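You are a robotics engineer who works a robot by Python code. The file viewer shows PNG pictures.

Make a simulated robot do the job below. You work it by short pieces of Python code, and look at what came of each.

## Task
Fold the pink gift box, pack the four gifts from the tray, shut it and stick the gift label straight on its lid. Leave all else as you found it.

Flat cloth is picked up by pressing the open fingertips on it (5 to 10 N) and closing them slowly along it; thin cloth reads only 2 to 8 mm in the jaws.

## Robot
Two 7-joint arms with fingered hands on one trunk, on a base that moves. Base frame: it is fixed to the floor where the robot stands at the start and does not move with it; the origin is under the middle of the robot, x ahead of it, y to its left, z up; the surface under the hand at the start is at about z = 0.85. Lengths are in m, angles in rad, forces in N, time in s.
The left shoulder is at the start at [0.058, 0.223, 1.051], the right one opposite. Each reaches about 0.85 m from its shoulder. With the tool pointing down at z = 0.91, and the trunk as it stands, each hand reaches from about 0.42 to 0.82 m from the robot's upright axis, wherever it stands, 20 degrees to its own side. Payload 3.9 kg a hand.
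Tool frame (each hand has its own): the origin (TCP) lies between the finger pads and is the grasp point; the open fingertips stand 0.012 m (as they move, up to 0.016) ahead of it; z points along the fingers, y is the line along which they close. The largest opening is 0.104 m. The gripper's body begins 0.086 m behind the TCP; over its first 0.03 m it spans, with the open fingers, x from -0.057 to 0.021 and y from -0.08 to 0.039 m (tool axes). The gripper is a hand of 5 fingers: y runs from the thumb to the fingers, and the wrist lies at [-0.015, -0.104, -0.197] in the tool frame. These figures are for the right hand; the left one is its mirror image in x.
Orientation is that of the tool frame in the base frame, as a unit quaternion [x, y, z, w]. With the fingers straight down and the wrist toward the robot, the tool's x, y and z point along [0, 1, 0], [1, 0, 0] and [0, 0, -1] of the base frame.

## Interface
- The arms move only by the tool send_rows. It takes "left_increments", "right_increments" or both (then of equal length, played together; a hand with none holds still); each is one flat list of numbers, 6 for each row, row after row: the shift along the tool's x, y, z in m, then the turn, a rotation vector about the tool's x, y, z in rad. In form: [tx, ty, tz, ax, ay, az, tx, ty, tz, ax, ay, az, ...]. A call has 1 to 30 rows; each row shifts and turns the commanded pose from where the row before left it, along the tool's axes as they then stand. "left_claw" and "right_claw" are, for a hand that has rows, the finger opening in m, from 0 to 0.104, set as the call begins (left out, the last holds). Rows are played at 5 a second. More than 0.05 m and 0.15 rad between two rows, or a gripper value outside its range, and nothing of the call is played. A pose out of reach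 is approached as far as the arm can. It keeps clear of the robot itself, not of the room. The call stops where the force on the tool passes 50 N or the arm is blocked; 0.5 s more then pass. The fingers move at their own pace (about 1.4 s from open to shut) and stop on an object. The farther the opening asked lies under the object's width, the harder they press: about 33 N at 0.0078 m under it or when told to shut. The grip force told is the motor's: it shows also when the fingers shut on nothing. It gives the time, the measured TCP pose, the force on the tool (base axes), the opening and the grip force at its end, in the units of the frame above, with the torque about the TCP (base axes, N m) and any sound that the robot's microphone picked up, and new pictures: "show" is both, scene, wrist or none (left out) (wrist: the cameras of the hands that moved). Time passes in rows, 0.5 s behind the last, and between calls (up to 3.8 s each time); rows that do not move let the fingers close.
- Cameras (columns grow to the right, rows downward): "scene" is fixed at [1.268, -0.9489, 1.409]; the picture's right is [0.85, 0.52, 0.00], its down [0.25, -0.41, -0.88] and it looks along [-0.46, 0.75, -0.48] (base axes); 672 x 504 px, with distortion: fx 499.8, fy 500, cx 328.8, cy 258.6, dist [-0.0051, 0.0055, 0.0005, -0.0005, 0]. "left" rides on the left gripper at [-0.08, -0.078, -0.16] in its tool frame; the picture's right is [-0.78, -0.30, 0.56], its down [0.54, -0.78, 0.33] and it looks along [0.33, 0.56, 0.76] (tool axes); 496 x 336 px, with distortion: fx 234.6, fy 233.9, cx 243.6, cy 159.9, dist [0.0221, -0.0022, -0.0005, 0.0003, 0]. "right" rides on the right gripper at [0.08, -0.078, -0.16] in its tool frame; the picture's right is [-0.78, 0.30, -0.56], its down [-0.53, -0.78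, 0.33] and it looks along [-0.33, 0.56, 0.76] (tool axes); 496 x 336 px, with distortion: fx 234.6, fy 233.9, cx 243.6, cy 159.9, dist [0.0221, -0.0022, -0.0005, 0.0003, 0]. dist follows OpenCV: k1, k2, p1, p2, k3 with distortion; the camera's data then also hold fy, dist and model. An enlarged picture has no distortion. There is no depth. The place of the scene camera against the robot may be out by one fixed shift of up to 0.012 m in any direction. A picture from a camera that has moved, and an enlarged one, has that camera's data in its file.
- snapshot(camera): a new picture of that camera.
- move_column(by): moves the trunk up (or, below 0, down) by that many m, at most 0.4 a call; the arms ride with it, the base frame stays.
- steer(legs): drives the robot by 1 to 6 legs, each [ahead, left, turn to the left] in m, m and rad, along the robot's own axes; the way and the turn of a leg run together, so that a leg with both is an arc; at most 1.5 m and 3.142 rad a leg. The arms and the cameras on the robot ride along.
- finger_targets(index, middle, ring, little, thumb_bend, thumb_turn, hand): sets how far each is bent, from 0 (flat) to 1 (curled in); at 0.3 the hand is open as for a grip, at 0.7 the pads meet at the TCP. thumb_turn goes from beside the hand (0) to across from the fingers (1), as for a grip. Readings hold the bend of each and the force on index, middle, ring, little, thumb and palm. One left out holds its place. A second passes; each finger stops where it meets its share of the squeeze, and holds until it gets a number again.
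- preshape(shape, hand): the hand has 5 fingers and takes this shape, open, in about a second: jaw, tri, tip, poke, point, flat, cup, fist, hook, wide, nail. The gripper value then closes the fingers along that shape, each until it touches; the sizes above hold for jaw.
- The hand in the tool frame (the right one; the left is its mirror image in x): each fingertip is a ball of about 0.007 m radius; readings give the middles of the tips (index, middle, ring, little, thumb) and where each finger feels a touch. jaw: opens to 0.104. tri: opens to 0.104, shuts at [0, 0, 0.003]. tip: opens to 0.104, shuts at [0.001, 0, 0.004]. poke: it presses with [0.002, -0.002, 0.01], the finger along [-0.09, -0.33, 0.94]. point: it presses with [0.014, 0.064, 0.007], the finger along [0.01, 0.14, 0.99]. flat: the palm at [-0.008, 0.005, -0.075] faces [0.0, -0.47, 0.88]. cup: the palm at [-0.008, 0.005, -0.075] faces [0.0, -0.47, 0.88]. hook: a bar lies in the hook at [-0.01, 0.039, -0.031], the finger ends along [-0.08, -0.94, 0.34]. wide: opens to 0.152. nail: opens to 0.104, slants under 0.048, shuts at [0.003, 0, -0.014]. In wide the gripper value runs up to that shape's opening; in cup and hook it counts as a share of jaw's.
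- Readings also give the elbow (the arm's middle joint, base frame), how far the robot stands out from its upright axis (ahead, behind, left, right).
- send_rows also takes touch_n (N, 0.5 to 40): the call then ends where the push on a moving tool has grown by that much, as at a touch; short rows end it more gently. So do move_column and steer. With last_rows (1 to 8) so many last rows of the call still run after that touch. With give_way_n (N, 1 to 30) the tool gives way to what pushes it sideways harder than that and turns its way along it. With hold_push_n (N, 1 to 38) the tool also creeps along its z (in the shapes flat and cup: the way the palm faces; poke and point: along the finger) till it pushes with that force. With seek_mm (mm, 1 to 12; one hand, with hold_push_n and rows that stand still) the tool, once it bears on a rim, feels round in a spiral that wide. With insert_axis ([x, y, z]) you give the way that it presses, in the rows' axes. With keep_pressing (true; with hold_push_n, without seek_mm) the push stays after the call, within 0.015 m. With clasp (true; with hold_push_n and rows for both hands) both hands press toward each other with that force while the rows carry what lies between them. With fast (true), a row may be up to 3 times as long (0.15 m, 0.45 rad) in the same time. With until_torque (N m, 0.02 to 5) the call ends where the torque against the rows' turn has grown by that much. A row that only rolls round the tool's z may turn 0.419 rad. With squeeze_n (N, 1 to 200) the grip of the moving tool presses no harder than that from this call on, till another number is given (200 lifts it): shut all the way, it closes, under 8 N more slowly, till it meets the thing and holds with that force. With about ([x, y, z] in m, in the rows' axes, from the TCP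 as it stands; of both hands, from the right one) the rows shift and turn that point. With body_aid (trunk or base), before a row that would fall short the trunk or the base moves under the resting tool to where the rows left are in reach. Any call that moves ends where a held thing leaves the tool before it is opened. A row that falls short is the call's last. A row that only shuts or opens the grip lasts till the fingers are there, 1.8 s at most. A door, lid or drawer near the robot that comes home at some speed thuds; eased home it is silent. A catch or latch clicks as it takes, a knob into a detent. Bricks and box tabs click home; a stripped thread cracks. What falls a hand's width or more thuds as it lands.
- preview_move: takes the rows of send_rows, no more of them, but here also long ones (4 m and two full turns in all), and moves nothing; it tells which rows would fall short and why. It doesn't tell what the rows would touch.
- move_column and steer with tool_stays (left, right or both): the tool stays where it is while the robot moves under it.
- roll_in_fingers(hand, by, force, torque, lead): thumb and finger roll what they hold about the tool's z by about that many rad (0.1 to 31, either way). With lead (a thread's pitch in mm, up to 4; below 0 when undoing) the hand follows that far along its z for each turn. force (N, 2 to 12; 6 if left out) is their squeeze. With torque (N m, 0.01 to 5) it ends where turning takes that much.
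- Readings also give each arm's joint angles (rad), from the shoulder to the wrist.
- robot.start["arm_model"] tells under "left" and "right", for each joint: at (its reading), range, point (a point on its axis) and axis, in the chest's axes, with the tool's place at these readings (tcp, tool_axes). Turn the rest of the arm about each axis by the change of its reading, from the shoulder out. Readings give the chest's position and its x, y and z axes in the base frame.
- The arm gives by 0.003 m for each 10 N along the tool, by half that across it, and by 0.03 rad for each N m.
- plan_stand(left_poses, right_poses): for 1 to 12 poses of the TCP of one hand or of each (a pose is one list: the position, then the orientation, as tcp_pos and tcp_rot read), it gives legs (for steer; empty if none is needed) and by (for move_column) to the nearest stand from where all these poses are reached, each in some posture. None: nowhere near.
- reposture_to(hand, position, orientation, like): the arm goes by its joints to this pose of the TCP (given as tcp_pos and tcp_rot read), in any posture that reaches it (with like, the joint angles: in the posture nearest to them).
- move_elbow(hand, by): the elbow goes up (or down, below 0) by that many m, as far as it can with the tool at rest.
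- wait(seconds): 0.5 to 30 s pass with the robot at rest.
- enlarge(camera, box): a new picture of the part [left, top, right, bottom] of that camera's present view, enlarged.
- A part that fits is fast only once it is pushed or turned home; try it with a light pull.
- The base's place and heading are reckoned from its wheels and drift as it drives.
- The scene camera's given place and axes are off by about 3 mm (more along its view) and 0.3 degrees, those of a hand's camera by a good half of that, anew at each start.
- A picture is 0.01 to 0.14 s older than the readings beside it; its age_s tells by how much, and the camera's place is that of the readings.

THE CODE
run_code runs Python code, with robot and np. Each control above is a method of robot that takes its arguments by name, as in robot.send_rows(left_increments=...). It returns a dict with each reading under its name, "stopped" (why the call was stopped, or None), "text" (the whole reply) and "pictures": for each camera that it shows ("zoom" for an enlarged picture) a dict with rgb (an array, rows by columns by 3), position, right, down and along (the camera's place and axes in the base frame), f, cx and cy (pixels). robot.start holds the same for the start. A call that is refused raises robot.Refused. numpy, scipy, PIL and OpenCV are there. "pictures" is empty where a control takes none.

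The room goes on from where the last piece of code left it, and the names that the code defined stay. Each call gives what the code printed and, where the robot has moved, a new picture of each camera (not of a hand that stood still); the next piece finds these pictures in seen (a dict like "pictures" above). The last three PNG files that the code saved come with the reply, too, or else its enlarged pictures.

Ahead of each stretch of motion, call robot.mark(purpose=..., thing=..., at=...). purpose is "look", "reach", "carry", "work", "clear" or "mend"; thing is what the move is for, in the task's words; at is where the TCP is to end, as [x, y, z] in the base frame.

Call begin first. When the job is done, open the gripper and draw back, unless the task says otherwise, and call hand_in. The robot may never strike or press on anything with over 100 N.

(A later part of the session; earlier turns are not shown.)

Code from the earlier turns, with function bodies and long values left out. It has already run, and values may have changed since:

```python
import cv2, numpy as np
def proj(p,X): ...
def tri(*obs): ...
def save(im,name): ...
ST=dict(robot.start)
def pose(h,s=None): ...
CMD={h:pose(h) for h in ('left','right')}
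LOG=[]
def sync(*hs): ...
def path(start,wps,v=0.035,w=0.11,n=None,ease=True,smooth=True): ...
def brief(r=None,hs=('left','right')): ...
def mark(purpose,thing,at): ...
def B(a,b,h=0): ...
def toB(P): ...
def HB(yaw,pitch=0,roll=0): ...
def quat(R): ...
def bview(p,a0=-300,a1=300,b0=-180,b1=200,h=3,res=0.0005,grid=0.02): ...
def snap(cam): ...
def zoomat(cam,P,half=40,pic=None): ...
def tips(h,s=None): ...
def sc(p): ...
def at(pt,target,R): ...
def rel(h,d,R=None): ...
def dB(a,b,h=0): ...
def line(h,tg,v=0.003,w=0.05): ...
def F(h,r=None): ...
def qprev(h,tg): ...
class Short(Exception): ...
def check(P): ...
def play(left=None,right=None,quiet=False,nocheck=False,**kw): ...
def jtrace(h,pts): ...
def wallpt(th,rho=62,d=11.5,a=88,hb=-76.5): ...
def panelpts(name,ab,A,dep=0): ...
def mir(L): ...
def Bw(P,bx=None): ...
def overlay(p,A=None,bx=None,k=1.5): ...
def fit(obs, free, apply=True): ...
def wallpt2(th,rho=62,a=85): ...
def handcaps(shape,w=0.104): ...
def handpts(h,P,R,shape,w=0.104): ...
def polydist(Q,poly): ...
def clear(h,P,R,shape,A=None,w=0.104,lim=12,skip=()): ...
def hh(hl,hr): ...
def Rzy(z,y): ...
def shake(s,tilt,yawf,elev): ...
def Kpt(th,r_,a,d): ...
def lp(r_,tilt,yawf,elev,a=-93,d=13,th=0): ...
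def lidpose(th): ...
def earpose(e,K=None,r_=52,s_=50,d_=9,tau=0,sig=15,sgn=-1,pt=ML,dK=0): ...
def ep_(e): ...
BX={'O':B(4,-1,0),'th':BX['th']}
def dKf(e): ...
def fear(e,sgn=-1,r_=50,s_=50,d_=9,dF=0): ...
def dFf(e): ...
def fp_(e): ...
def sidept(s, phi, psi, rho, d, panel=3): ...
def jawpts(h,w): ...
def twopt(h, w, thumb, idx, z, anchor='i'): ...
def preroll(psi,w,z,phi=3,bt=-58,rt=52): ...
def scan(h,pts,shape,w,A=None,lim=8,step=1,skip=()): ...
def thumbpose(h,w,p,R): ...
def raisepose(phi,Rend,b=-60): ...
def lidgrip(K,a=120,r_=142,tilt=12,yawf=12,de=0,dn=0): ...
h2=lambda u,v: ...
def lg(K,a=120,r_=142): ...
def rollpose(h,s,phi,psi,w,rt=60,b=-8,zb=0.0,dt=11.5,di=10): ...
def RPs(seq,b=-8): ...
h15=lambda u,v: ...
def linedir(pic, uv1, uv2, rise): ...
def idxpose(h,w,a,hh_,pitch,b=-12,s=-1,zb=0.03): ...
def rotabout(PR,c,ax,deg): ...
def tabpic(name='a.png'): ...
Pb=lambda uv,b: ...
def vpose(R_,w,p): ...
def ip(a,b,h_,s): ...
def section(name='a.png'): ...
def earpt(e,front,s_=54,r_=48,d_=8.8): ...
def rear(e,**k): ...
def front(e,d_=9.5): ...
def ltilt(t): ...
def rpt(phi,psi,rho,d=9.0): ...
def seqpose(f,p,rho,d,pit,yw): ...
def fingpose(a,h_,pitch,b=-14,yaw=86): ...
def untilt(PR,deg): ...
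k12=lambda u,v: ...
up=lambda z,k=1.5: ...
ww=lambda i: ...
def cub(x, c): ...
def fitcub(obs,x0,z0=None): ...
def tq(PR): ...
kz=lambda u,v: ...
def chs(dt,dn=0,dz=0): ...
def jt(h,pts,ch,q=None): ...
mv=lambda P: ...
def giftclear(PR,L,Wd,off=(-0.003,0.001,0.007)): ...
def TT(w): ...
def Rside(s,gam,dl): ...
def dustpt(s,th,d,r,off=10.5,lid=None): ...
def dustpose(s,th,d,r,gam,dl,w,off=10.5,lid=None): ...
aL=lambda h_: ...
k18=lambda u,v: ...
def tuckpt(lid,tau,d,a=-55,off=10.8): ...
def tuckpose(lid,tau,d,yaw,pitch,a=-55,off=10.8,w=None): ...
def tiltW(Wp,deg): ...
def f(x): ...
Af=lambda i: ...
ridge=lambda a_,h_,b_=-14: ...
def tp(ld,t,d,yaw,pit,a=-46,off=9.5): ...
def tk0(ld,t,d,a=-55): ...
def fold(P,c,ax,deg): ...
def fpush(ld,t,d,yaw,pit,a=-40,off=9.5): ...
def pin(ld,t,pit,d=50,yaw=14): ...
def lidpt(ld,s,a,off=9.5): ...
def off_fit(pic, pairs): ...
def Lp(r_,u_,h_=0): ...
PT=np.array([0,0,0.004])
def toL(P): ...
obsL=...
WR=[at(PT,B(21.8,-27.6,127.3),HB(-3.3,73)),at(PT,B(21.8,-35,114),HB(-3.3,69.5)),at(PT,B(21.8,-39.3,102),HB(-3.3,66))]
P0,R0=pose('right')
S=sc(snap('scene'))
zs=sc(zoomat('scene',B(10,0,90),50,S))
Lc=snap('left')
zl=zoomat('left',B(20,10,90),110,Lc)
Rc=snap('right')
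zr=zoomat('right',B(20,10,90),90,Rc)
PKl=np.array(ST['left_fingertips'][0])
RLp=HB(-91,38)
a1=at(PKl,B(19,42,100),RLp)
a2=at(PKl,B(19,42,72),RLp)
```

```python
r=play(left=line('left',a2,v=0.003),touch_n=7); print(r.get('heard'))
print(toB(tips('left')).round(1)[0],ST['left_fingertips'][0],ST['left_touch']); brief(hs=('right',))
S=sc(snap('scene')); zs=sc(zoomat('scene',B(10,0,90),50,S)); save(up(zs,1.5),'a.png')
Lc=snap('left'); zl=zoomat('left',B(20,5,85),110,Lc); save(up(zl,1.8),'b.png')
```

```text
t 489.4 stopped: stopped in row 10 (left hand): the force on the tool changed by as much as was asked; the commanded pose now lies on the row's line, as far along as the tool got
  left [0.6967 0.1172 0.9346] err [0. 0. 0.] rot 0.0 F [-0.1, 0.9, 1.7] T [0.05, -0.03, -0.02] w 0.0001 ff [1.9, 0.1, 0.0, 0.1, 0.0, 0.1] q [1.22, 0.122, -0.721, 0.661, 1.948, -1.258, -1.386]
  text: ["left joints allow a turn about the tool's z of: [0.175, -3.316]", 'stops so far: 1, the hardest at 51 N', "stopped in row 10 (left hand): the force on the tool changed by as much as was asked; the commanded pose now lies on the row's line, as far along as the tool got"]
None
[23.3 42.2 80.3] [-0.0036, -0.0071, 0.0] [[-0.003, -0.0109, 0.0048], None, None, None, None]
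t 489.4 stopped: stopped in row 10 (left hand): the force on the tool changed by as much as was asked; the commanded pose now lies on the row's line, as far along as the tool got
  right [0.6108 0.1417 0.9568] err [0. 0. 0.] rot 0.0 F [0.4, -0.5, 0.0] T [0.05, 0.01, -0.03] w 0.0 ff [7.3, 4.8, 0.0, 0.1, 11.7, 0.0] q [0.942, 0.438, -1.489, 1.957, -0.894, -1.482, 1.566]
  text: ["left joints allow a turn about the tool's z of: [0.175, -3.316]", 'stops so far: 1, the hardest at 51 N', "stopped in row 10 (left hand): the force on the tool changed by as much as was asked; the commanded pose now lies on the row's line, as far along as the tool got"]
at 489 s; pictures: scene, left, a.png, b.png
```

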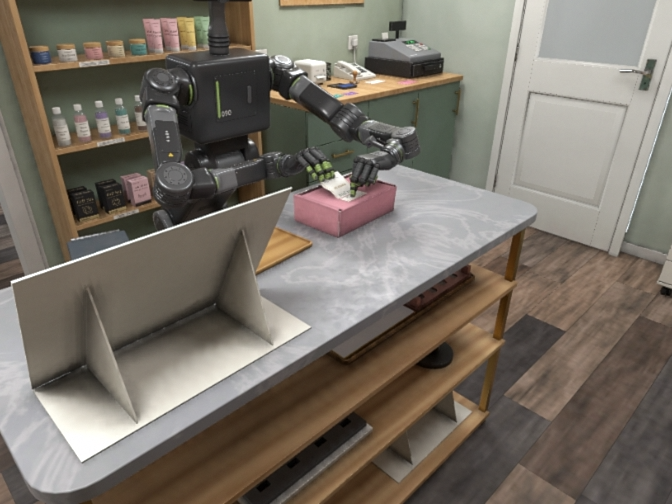

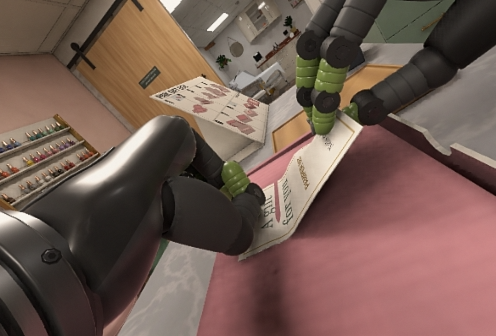

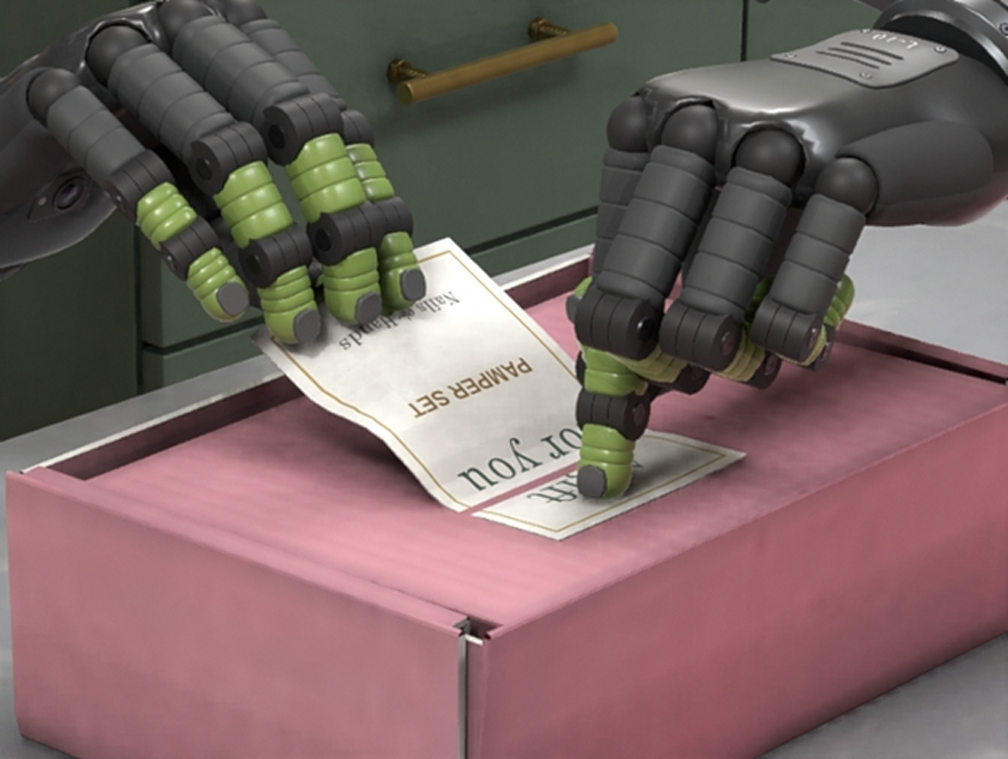

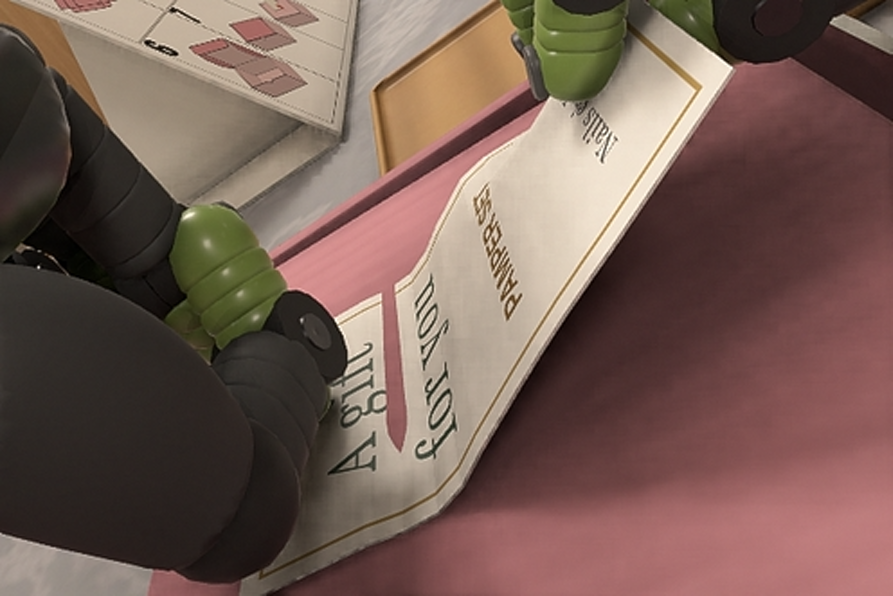

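```python
RPp=CMD['right'][1]
o1=rel('right',dB(0,0,4)); o2=rel('right',dB(0,-16,4)); o3=rel('right',dB(0,-34,8))
pR=path(CMD['right'],[o1],n=3)+[o1]+path(o1,[o2,o3],n=7)
pL=path(CMD['left'],[rel('left',[0,0,-0.004])],n=2)
mark('clear','gift label',o3[0])
r=play(left=pL,right=pR,right_claw=0.018)
print(toB(tips('left')).round(1)[0],ST['left_fingertips'][0]); print(toB(tips('right')).round(1))
S=sc(snap('scene')); zs=sc(zoomat('scene',B(10,0,90),50,S)); save(up(zs,1.5),'a.png')
Lc=snap('left'); zl=zoomat('left',B(20,-5,80),120,Lc); save(up(zl,1.8),'b.png')
Rc=snap('right'); zr=zoomat('right',B(20,-10,85),90,Rc); save(up(zr,1.8),'c.png')
```

```text
t 492.9 stopped: None
  left [0.6948 0.113  0.9318] err [-1.9 -4.2  1.2] rot 0.005 F [-1.7, -1.8, 4.1] T [-0.01, 0.04, -0.02] w 0.0001 ff [4.1, 0.0, 0.0, 0.0, 0.1, 0.1] q [1.215, 0.117, -0.719, 0.654, 1.95, -1.257, -1.396]
  right [0.5775 0.1469 0.9649] err [ 0.1 -1.   0.1] rot 0.003 F [0.5, 0.5, -0.5] T [0.01, -0.02, -0.01] w 0.0175 ff [0.0, 0.0, 0.0, 0.0, 0.0, 0.1] q [0.916, 0.45, -1.51, 2.065, -0.925, -1.557, 1.503]
  text: ["left joints allow a turn about the tool's z of: [0.175, -3.142]", "right joints allow a turn about the tool's z of: [1.745, -3.491]", 'stops so far: 1, the hardest at 51 N']
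[35.8 42.8 80.1] [-0.0017, 0.0008, 0.0028]
[[ 16.4 -67.1 127.9]
 [ 33.4 -67.6 127.3]
 [ 49.  -72.8 129.7]
 [ 62.8 -83.3 137.1]
 [ 21.7 -81.3  97.5]]
at 493 s; pictures: scene, right, a.png, b.png, c.png
```

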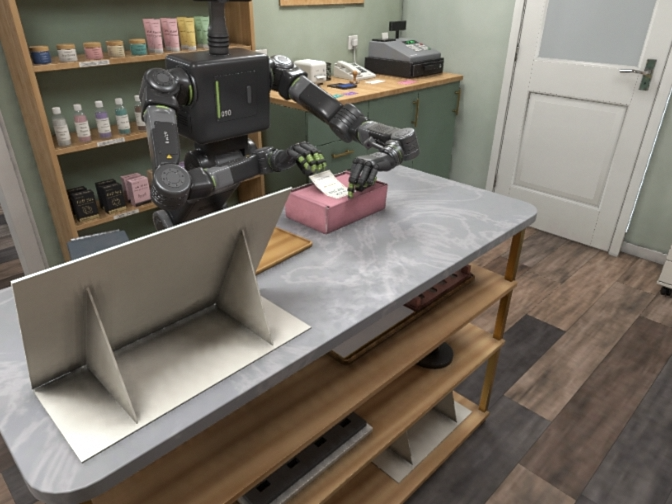

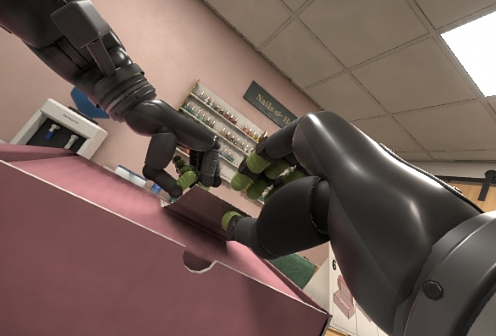

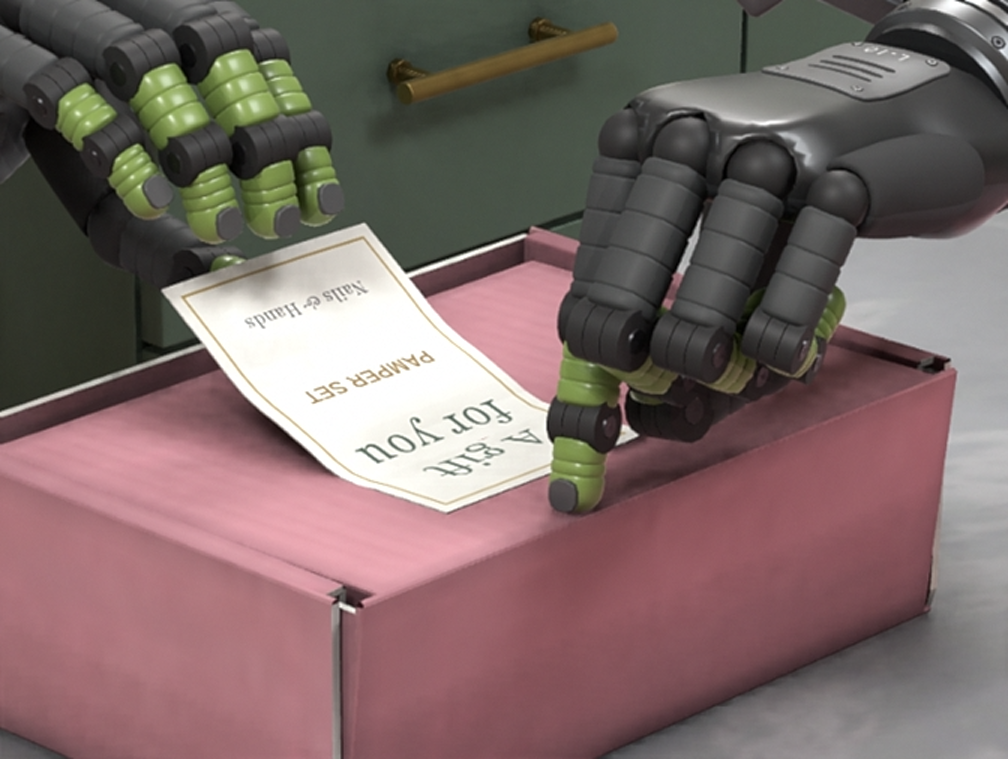

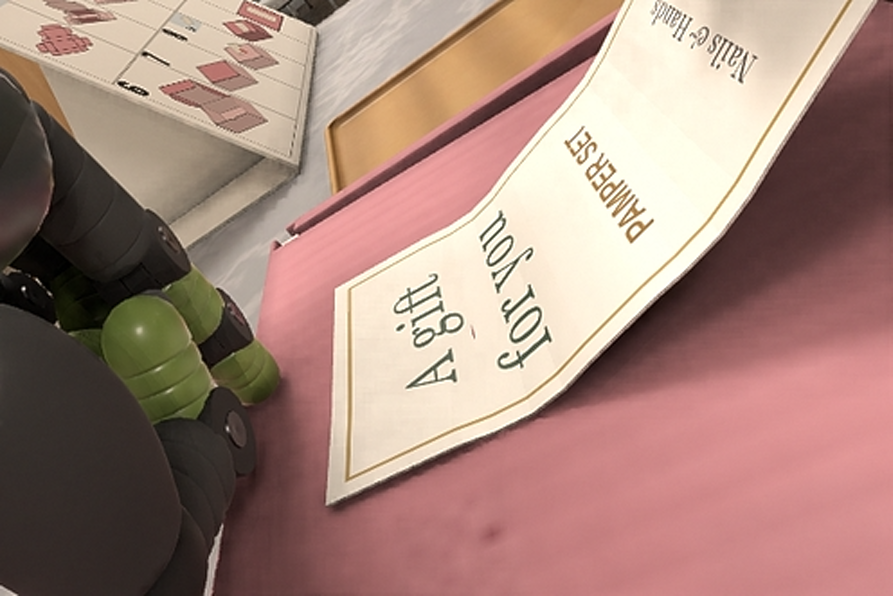

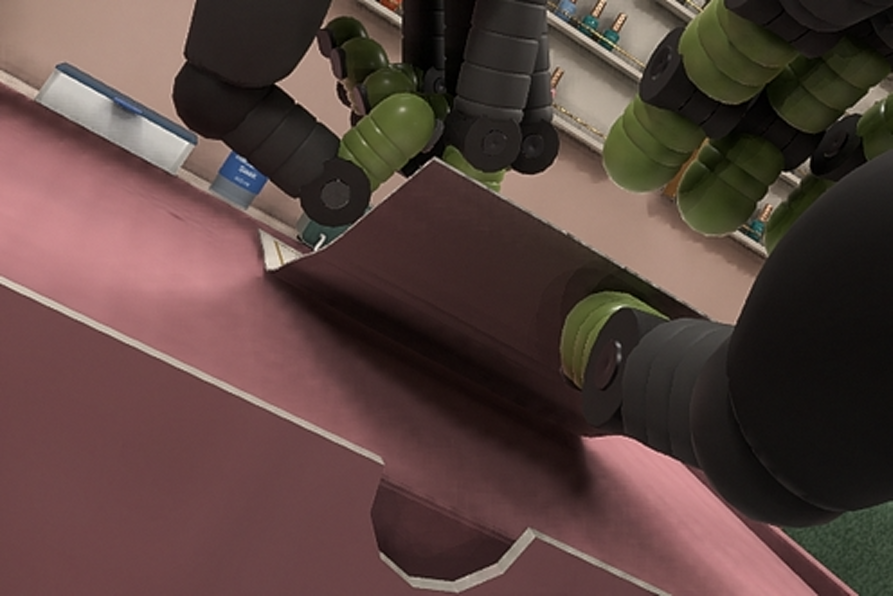

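```python
x=off_fit(zs,[((118,78,76),(np.array([340,595])-[466,625])/1.5),((-122,-79,76),(np.array([530,229])-[594,250])/1.5),((-118,80,76),(np.array([957,369])-[1020,378])/1.5)])
BX.update({'O':B(x[0],x[1],0),'th':BX['th']+x[2]}); print(BX)
zsb=sc(zoomat('scene',B(0,0,50),60,S))
save(bview(zsb,-150,150,-110,110,h=76,res=0.0003,grid=0.02),'a.png')
save(bview(Lc,-150,150,-110,110,h=76,res=0.0003,grid=0.02),'b.png')
print(toB(tips('left')).round(1)[0]); print(toB(tips('right')).round(1))
```

```text
[  2.8 -27.4  -3. ] [  3.2   1.3   7.6   3.  -10.7  -1.7]
{'O': array([0.6296, 0.1564, 0.85  ]), 'th': np.float64(-13.500340548234437)}
[29.4 71.9 80.1]
[[ 15.6 -38.9 127.9]
 [ 32.6 -38.5 127.3]
 [ 48.5 -42.9 129.7]
 [ 62.9 -52.7 137.1]
 [ 21.7 -52.8  97.5]]
at 493 s; pictures: a.png, b.png
```

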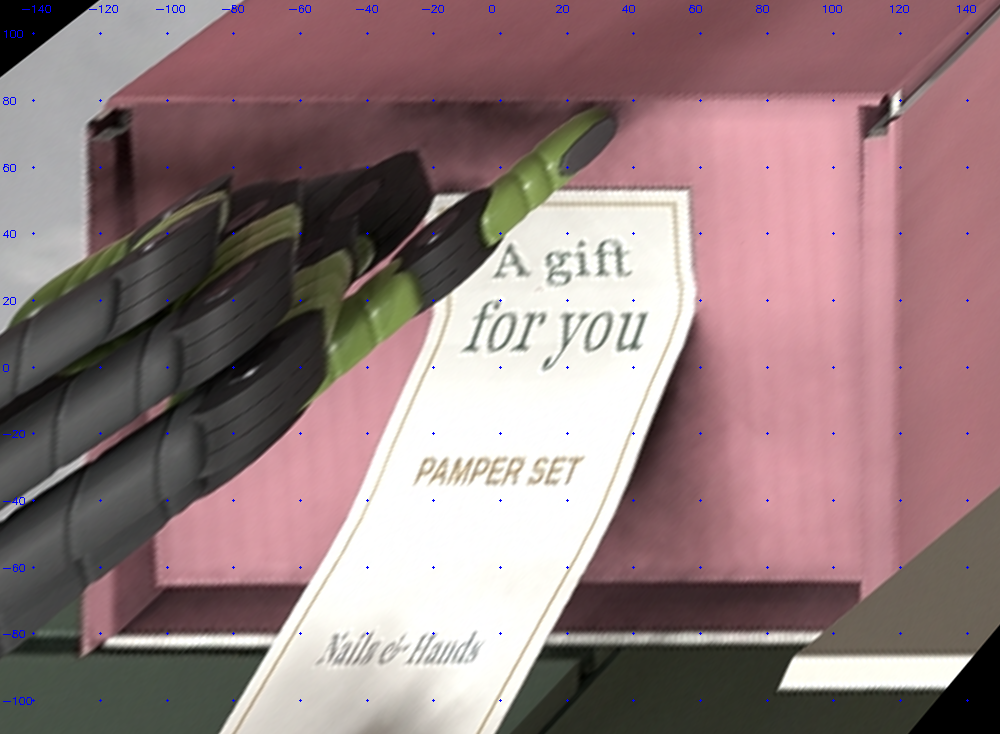

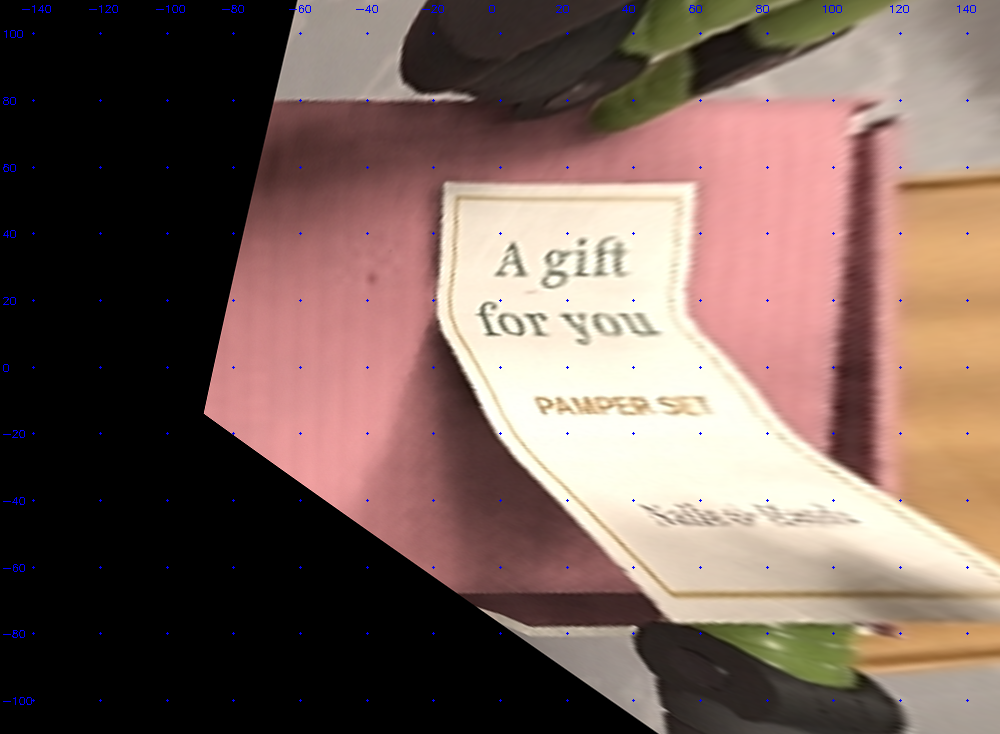

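```python
Xn,rs=tri((zs,np.array([365,223])/1.5),(zr,np.array([437,158])/1.8)); print('nl',toB(Xn).round(1),rs)
zl=zoomat('left',B(20,-55,100),60,Lc); save(up(zl,2),'b.png')
zr2=zoomat('right',B(21,-50,102),40); save(up(zr2,2),'c.png')
zs3=sc(zoomat('scene',B(20,-45,100),28)); save(up(zs3,1.4),'a.png')
print(ST['right_touch'],ST['right_finger forces'],ST['right_contact_force'])
```

```text
nl [-19.1 -51.1 109.9] [0.0006 0.0006]
[[0.0063, 0.0006, 0.0035], [-0.0099, 0.0019, 0.0042], None, None, [0.0004, 0.0012, 0.0028]] [0.0, 0.0, 0.0, 0.0, 0.0, 0.1] [0.5, 0.5, -0.5]
at 493 s; pictures: b.png, c.png, a.png
```

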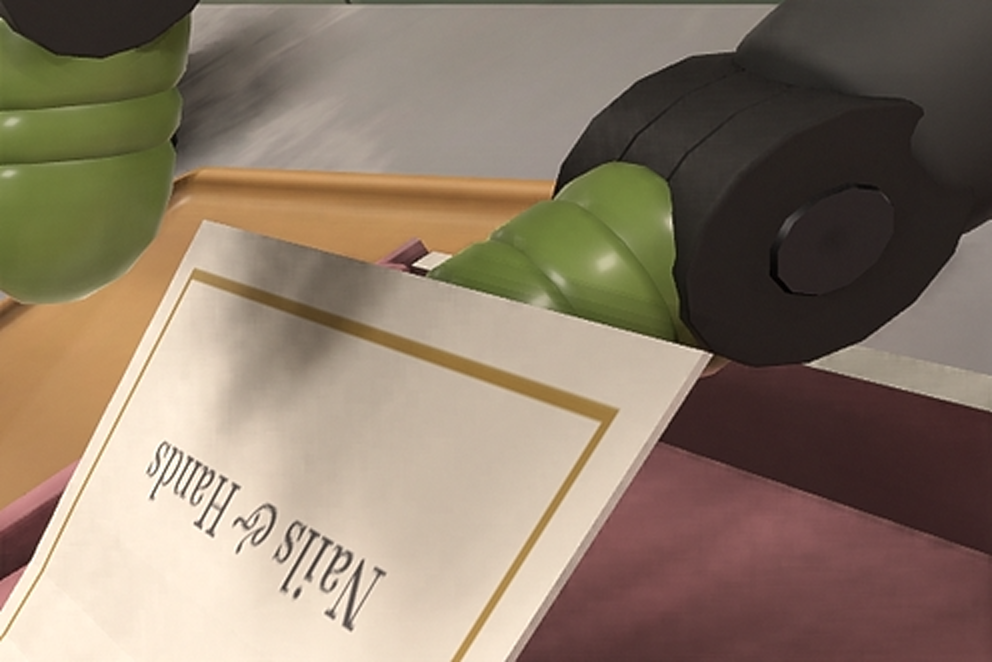

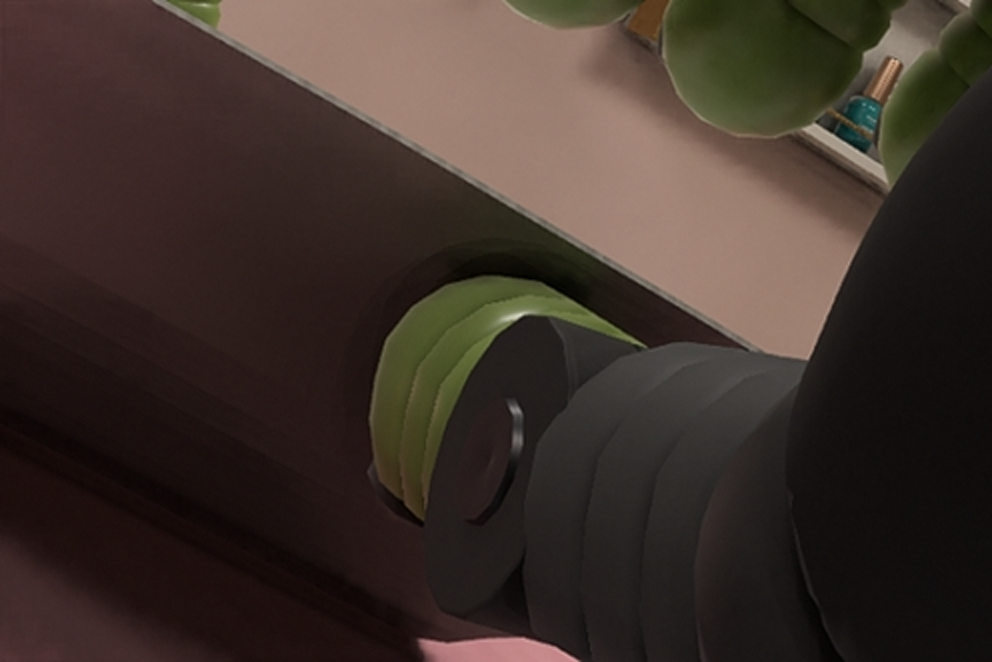

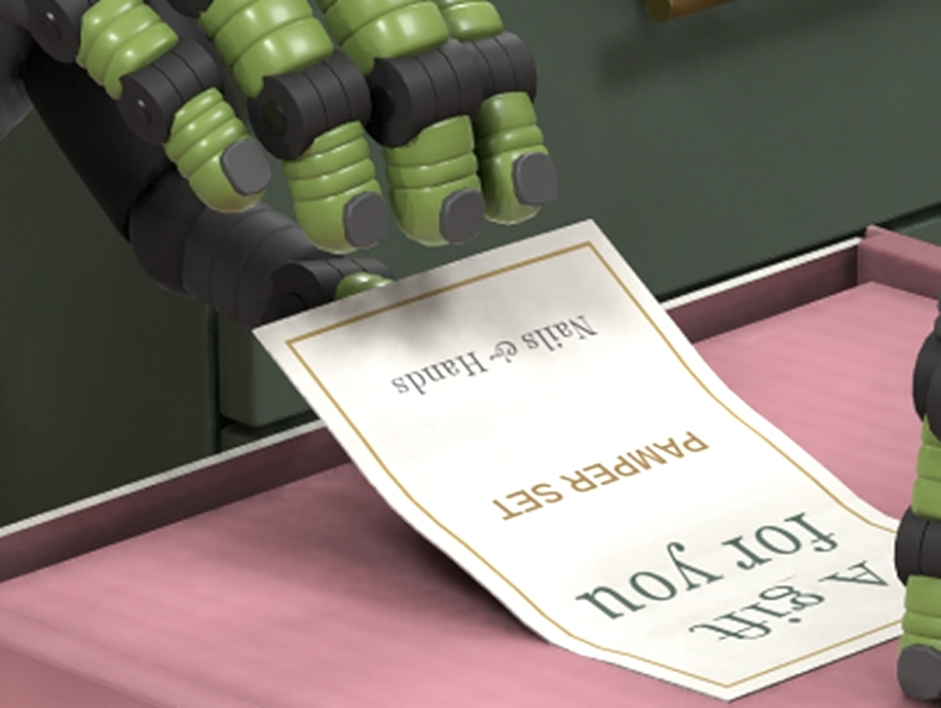

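```python
print(ST['left_fingertips'])
sync('left')
PKl=np.array(ST['left_fingertips'][0]); RLp=HB(-91,36)
W=[at(PKl,B(28,68,92),CMD['left'][1]),at(PKl,B(21,36,95),RLp),at(PKl,B(20,26,88),RLp)]
mark('mend','gift label',at(PKl,B(20,26,80),RLp)[0])
r=play(left=path(CMD['left'],W,v=0.014))
r=play(left=line('left',at(PKl,B(20,26,68),RLp),v=0.003),touch_n=10)
print(toB(tips('left')).round(1)[0],ST['left_fingertips'][0],ST['left_touch'])
S=sc(snap('scene')); zs=sc(zoomat('scene',B(10,0,90),50,S)); save(up(zs,1.5),'a.png')
```

```text
[[-0.0017, 0.0008, 0.0028], [0.0086, -0.0042, -0.0472], [0.0249, -0.0072, -0.0558], [0.0379, -0.0091, -0.0618], [-0.0062, -0.0032, -0.0405]]
t 494.7 stopped: None
  left [0.6536 0.1352 0.937 ] err [ 1.1  2.5 -2.8] rot 0.007 F [-0.1, -0.7, 0.7] T [-0.02, -0.02, 0.01] w 0.0001 ff [0.0, 0.0, 0.0, 0.0, 0.1, 0.1] q [1.1, 0.248, -0.73, 1.018, 1.913, -1.23, -1.215]
  text: ["left joints allow a turn about the tool's z of: [0.524, -3.665]", 'stops so far: 1, the hardest at 51 N']
t 496.6 stopped: stopped in row 7 (left hand): the force on the tool changed by as much as was asked; the commanded pose now lies on the row's line, as far along as the tool got
  left [0.6524 0.1345 0.9319] err [0. 0. 0.] rot 0.0 F [-0.4, 0.0, 3.7] T [0.02, -0.01, 0.0] w 0.0001 ff [3.2, 0.0, 0.0, 0.1, 0.1, 0.1] q [1.091, 0.241, -0.721, 1.002, 1.909, -1.234, -1.234]
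  text: ["left joints allow a turn about the tool's z of: [0.524, -3.665]", 'stops so far: 1, the hardest at 51 N', "stopped in row 7 (left hand): the force on the tool changed by as much as was asked; the commanded pose now lies on the row's line, as far along as the tool got"]
[18.3 25.5 80.1] [-0.0017, 0.0008, 0.0028] [[-0.0021, -0.0026, 0.007], None, None, None, None]
at 497 s; pictures: scene, left, a.png
```

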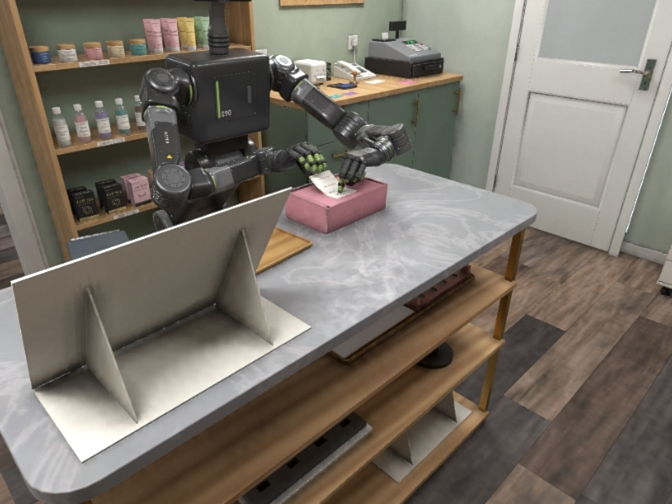

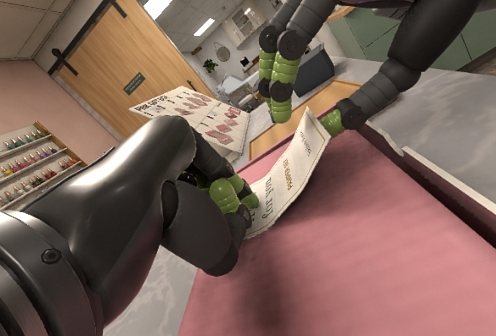

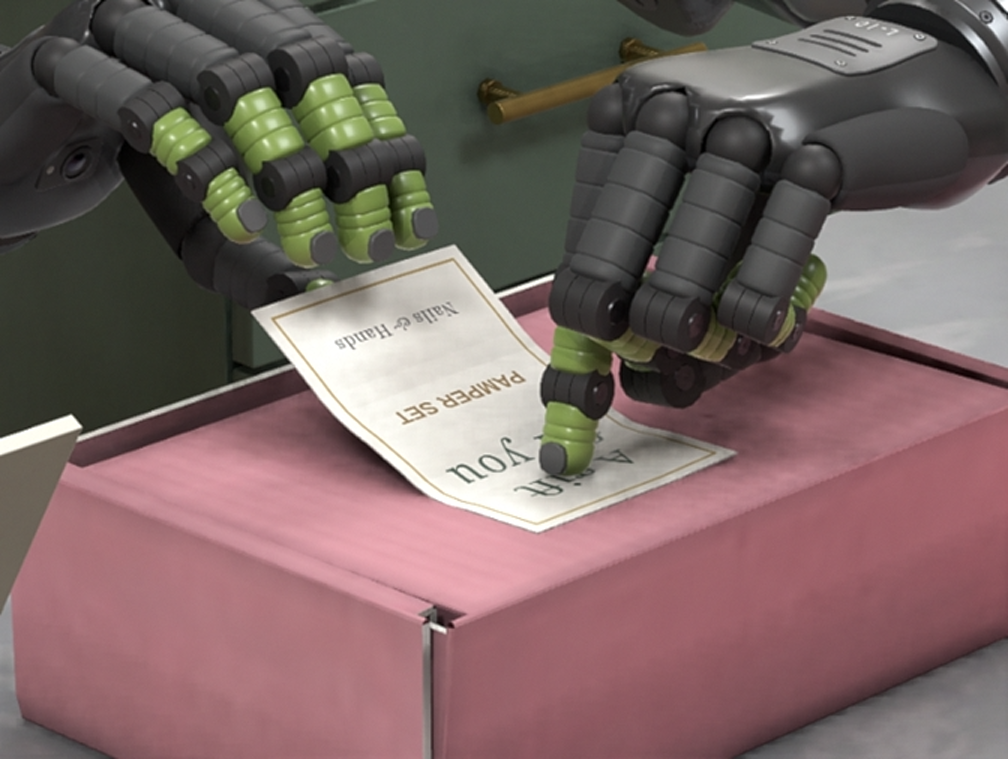

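```python
o3=rel('right',dB(0,-24,0))
pL=path(CMD['left'],[rel('left',[0,0,-0.006])],n=3)
pR=[CMD['right']]*3+path(CMD['right'],[o3],n=6)
mark('clear','gift label',o3[0])
r=play(left=pL,right=pR)
print(toB(tips('left')).round(1)[0],ST['left_fingertips'][0]); print(toB(tips('right')).round(1))
S=sc(snap('scene')); zs=sc(zoomat('scene',B(10,0,90),50,S)); save(up(zs,1.5),'a.png')
Lc=snap('left'); zl=zoomat('left',B(20,-25,80),120,Lc); save(up(zl,1.8),'b.png')
Rc=snap('right'); zr=zoomat('right',B(20,-10,85),90,Rc); save(up(zr,1.8),'c.png')
```

```text
t 498.7 stopped: None
  left [0.6519 0.1356 0.9307] err [-0.5  1.1  4.8] rot 0.005 F [-1.1, -0.3, 10.1] T [-0.01, 0.04, 0.01] w 0.0001 ff [10.9, 0.1, 0.1, 0.0, 0.0, 0.0] q [1.087, 0.237, -0.717, 0.991, 1.913, -1.236, -1.246]
  right [0.5553 0.1545 0.9648] err [-1.4  1.3  0.7] rot 0.002 F [0.4, -0.2, 0.2] T [0.03, 0.03, 0.0] w 0.0175 ff [0.1, 0.1, 0.0, 0.0, 0.0, 0.1] q [0.881, 0.45, -1.525, 2.124, -0.967, -1.599, 1.463]
  text: ["left joints allow a turn about the tool's z of: [0.524, -3.665]", "right joints allow a turn about the tool's z of: [1.571, -3.316]", 'stops so far: 1, the hardest at 51 N']
[17.3 24.8 78.9] [-0.0017, 0.0008, 0.0028]
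[[ 13.4 -62.2 127.8]
 [ 30.4 -61.9 127.2]
 [ 46.3 -66.3 129.6]
 [ 60.6 -76.1 137. ]
 [ 19.5 -76.2  97.4]]
at 499 s; pictures: scene, right, a.png, b.png, c.png
```

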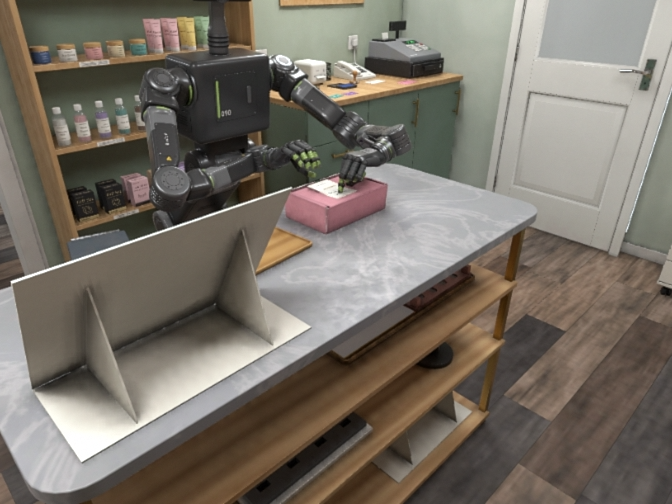

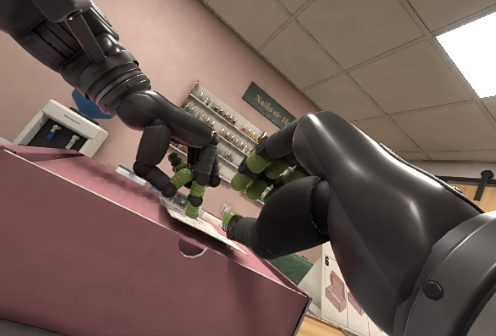

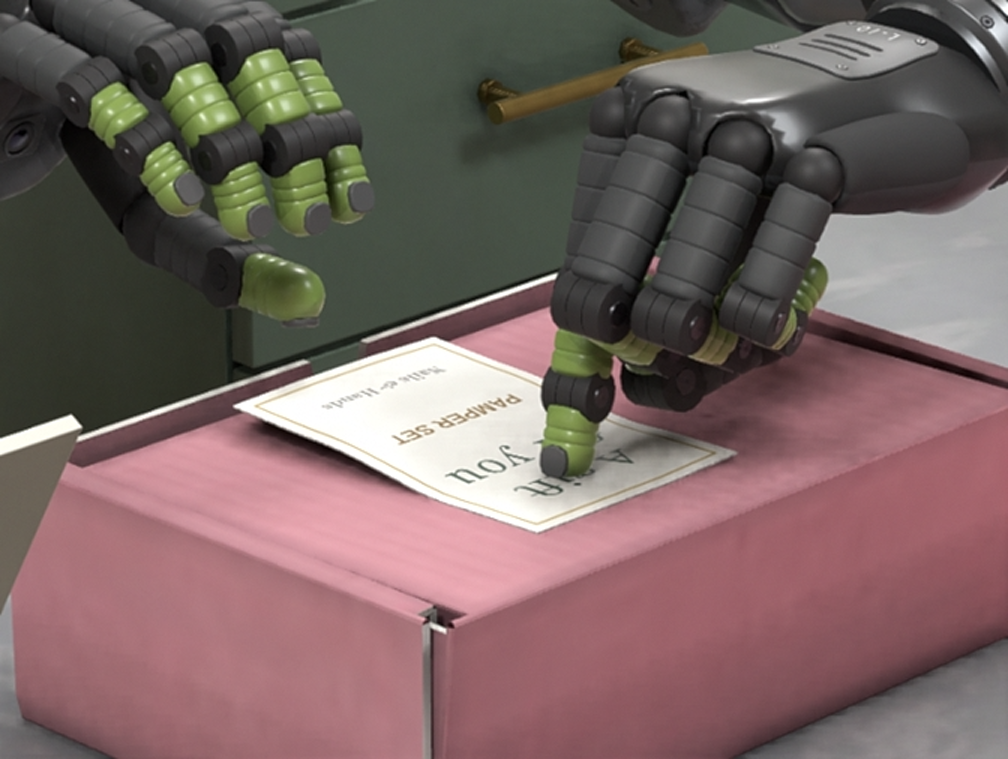

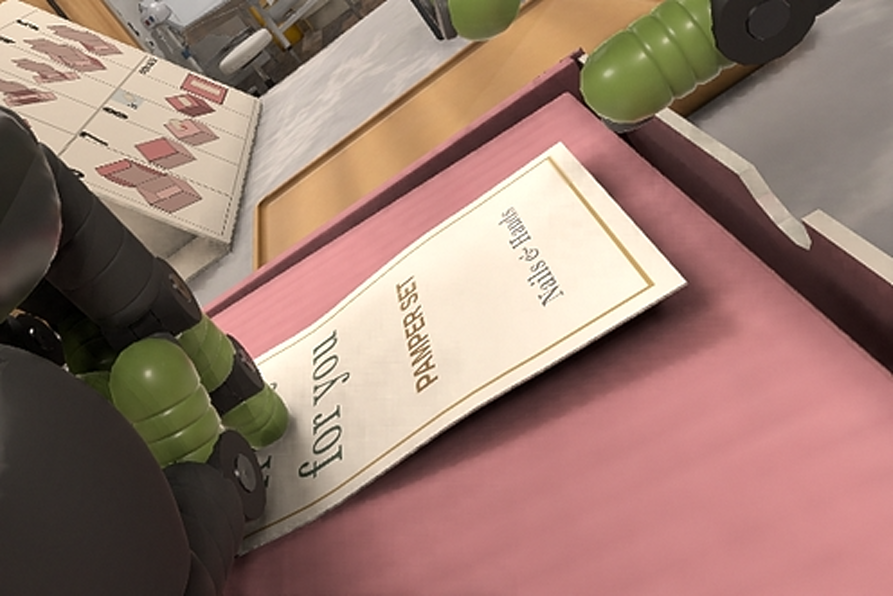

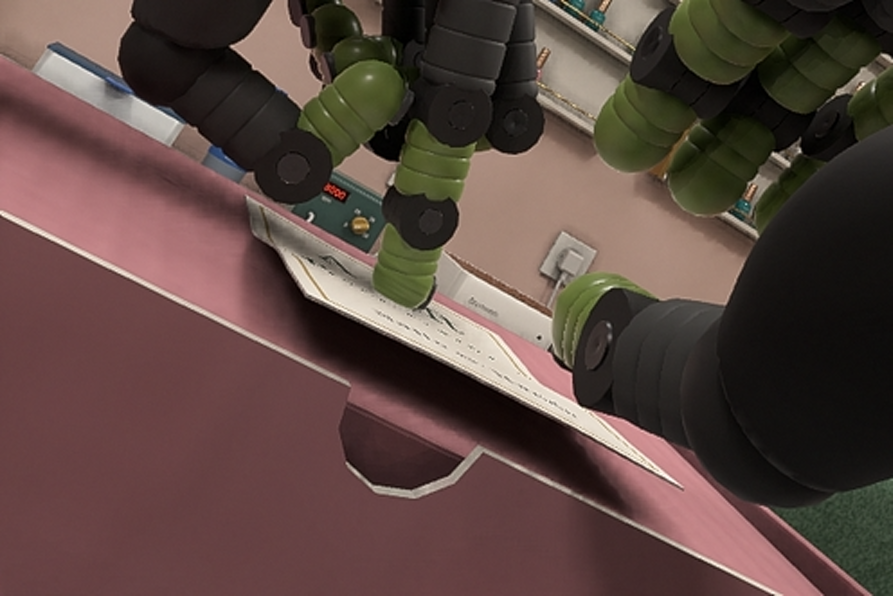

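```python
wA=0.09
MA=np.array([-0.011,wA/2+0.007,0.004]); RA=HB(2,35)
up1=at(MA,B(115,-22,96),RA); dn=at(MA,B(115,-22,83),RA)
W=[(B(55,-85,122),HB(0,58)),at(MA,B(105,-36,122),HB(2,42)),up1]
pR=path(CMD['right'],W,v=0.018,w=0.07)
print(len(pR),check({'right':pR+[dn]}))
for i,(P,R) in enumerate(pR+[dn]):
    w_=min(wA,0.018+0.015*(i+1)); print(toB(P).round(0),round(w_,3),clear('right',P,R,'jaw',w=w_,lim=14,skip=('eFR','eKR','dR','R3')),'|full',clear('right',P,R,'jaw',w=wA,lim=6,skip=('eFR','eKR','dR','R3')))
LP=[(20,-50),(49,-50),(49,46),(-8,46),(-8,-50),(14,-50)]
hl=lambda b_:80.5+0.035*(b_-25)
WLs=[at(PKl,B(a_,b_,hl(b_)),RLp) for a_,b_ in LP]
print(check({'left':WLs}))
for P,R in WLs: print(clear('left',P,R,'poke',lim=10))
```

```text
10 None
[ 26. -73. 116.] 0.033 F/t2:7 |full F/t2:5
[ 41. -81. 120.] 0.048 F/t2:12 |full 
[ 54. -85. 122.] 0.063  |full 
[ 65. -84. 120.] 0.078  |full 
[ 75. -82. 113.] 0.09  |full 
[ 84. -80. 104.] 0.09  |full 
[ 93. -78.  94.] 0.09  |full 
[100. -75.  84.] 0.09  |full 
[104. -70.  73.] 0.09 R2/m2:13 |full 
[106. -67.  69.] 0.09 R1/m2:11 R2/m2:8 R2/i2:13 |full 
[106. -67.  56.] 0.09 R1/m2:-1 R1/r2:7 R2/m2:-4 R2/i2:6 R2/r2:7 R2/m1:12 lid/i2:1 lid/m2:4 |full R1/m2:-1 R2/m2:-4 R2/i2:6 lid/i2:1 lid/m2:4
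None
lid/i2:-3 lid/t1:6 lid/t2:7
lid/i2:-3 lid/t1:6 lid/t2:7
lid/i2:-3 lid/t1:5 lid/t2:7
lid/i2:-3 lid/t1:5 lid/t2:7
lid/i2:-3 lid/t1:6 lid/t2:7
lid/i2:-3 lid/t1:6 lid/t2:7
at 499 s; pictures: scene
```

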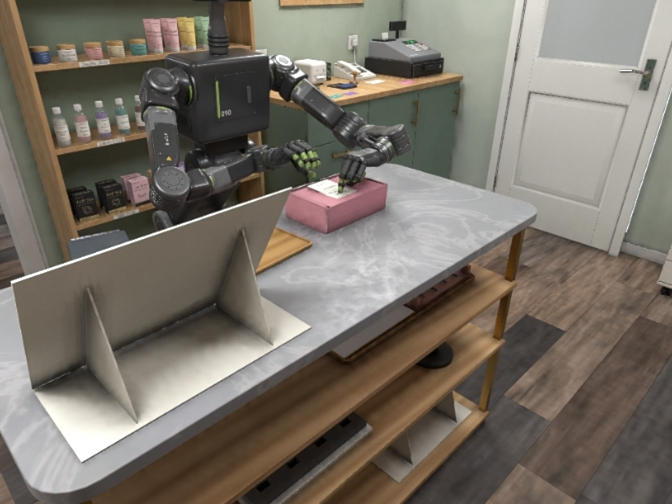

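```python
W=[(B(45,-95,130),HB(0,59)),at(MA,B(105,-38,124),HB(2,42)),up1,at(MA,B(115,-22,86),RA)]
pR=path(CMD['right'],W,v=0.018,w=0.07)
mark('reach','gift box',dn[0])
r=play(right=pR,right_claw=wA)
print(toB(tips('right')).round(1))
r=play(right=line('right',at(MA,B(115,-22,72.5),RA),v=0.004)); brief(hs=('left',))
print(toB(tips('right')).round(1))
S=sc(snap('scene')); zs=sc(zoomat('scene',B(30,0,80),55,S)); save(up(zs,1.5),'a.png')
```

```text
t 501.4 stopped: None
  right [0.5378 0.0686 0.908 ] err [-1.8 -0.8 -1.5] rot 0.002 F [0.0, -0.6, 0.5] T [0.0, 0.02, -0.02] w 0.0921 ff [0.0, 0.1, 0.0, 0.1, 0.1, 0.0] q [0.902, 0.761, -1.288, 2.302, -0.209, -1.44, 1.37]
  text: ["right joints allow a turn about the tool's z of: [1.396, -1.571]", 'stops so far: 1, the hardest at 51 N']
[[  99.6  -24.5   84.6]
 [ 115.9  -23.8   84.2]
 [ 132.7  -24.8   88.4]
 [ 148.9  -33.9  102.6]
 [ 108.8 -110.3   24.6]]
t 502.8 stopped: None
  right [0.5366 0.0691 0.9015] err [-3.  -0.3  5.5] rot 0.02 F [-2.2, 0.3, 7.9] T [-0.12, -0.42, -0.05] w 0.0924 ff [0.6, 7.1, 0.0, 0.0, 0.1, 0.0] q [0.895, 0.763, -1.321, 2.292, -0.262, -1.429, 1.401]
  text: ["right joints allow a turn about the tool's z of: [1.396, -1.571]", 'stops so far: 1, the hardest at 51 N']
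t 502.8 stopped: None
  left [0.652  0.1344 0.9309] err [-0.4 -0.1  5. ] rot 0.007 F [1.6, -1.1, 9.0] T [-0.03, -0.01, 0.02] w 0.0001 ff [10.0, 0.0, 0.1, 0.0, 0.0, 0.0] q [1.089, 0.237, -0.717, 0.99, 1.913, -1.236, -1.248]
  text: ["right joints allow a turn about the tool's z of: [1.396, -1.571]", 'stops so far: 1, the hardest at 51 N']
[[  99.5  -26.4   79.1]
 [ 115.4  -22.3   82.2]
 [ 132.6  -26.8   82.8]
 [ 148.8  -36.2   96.8]
 [ 108.5 -110.9   17.2]]
at 503 s; pictures: scene, right, a.png
```

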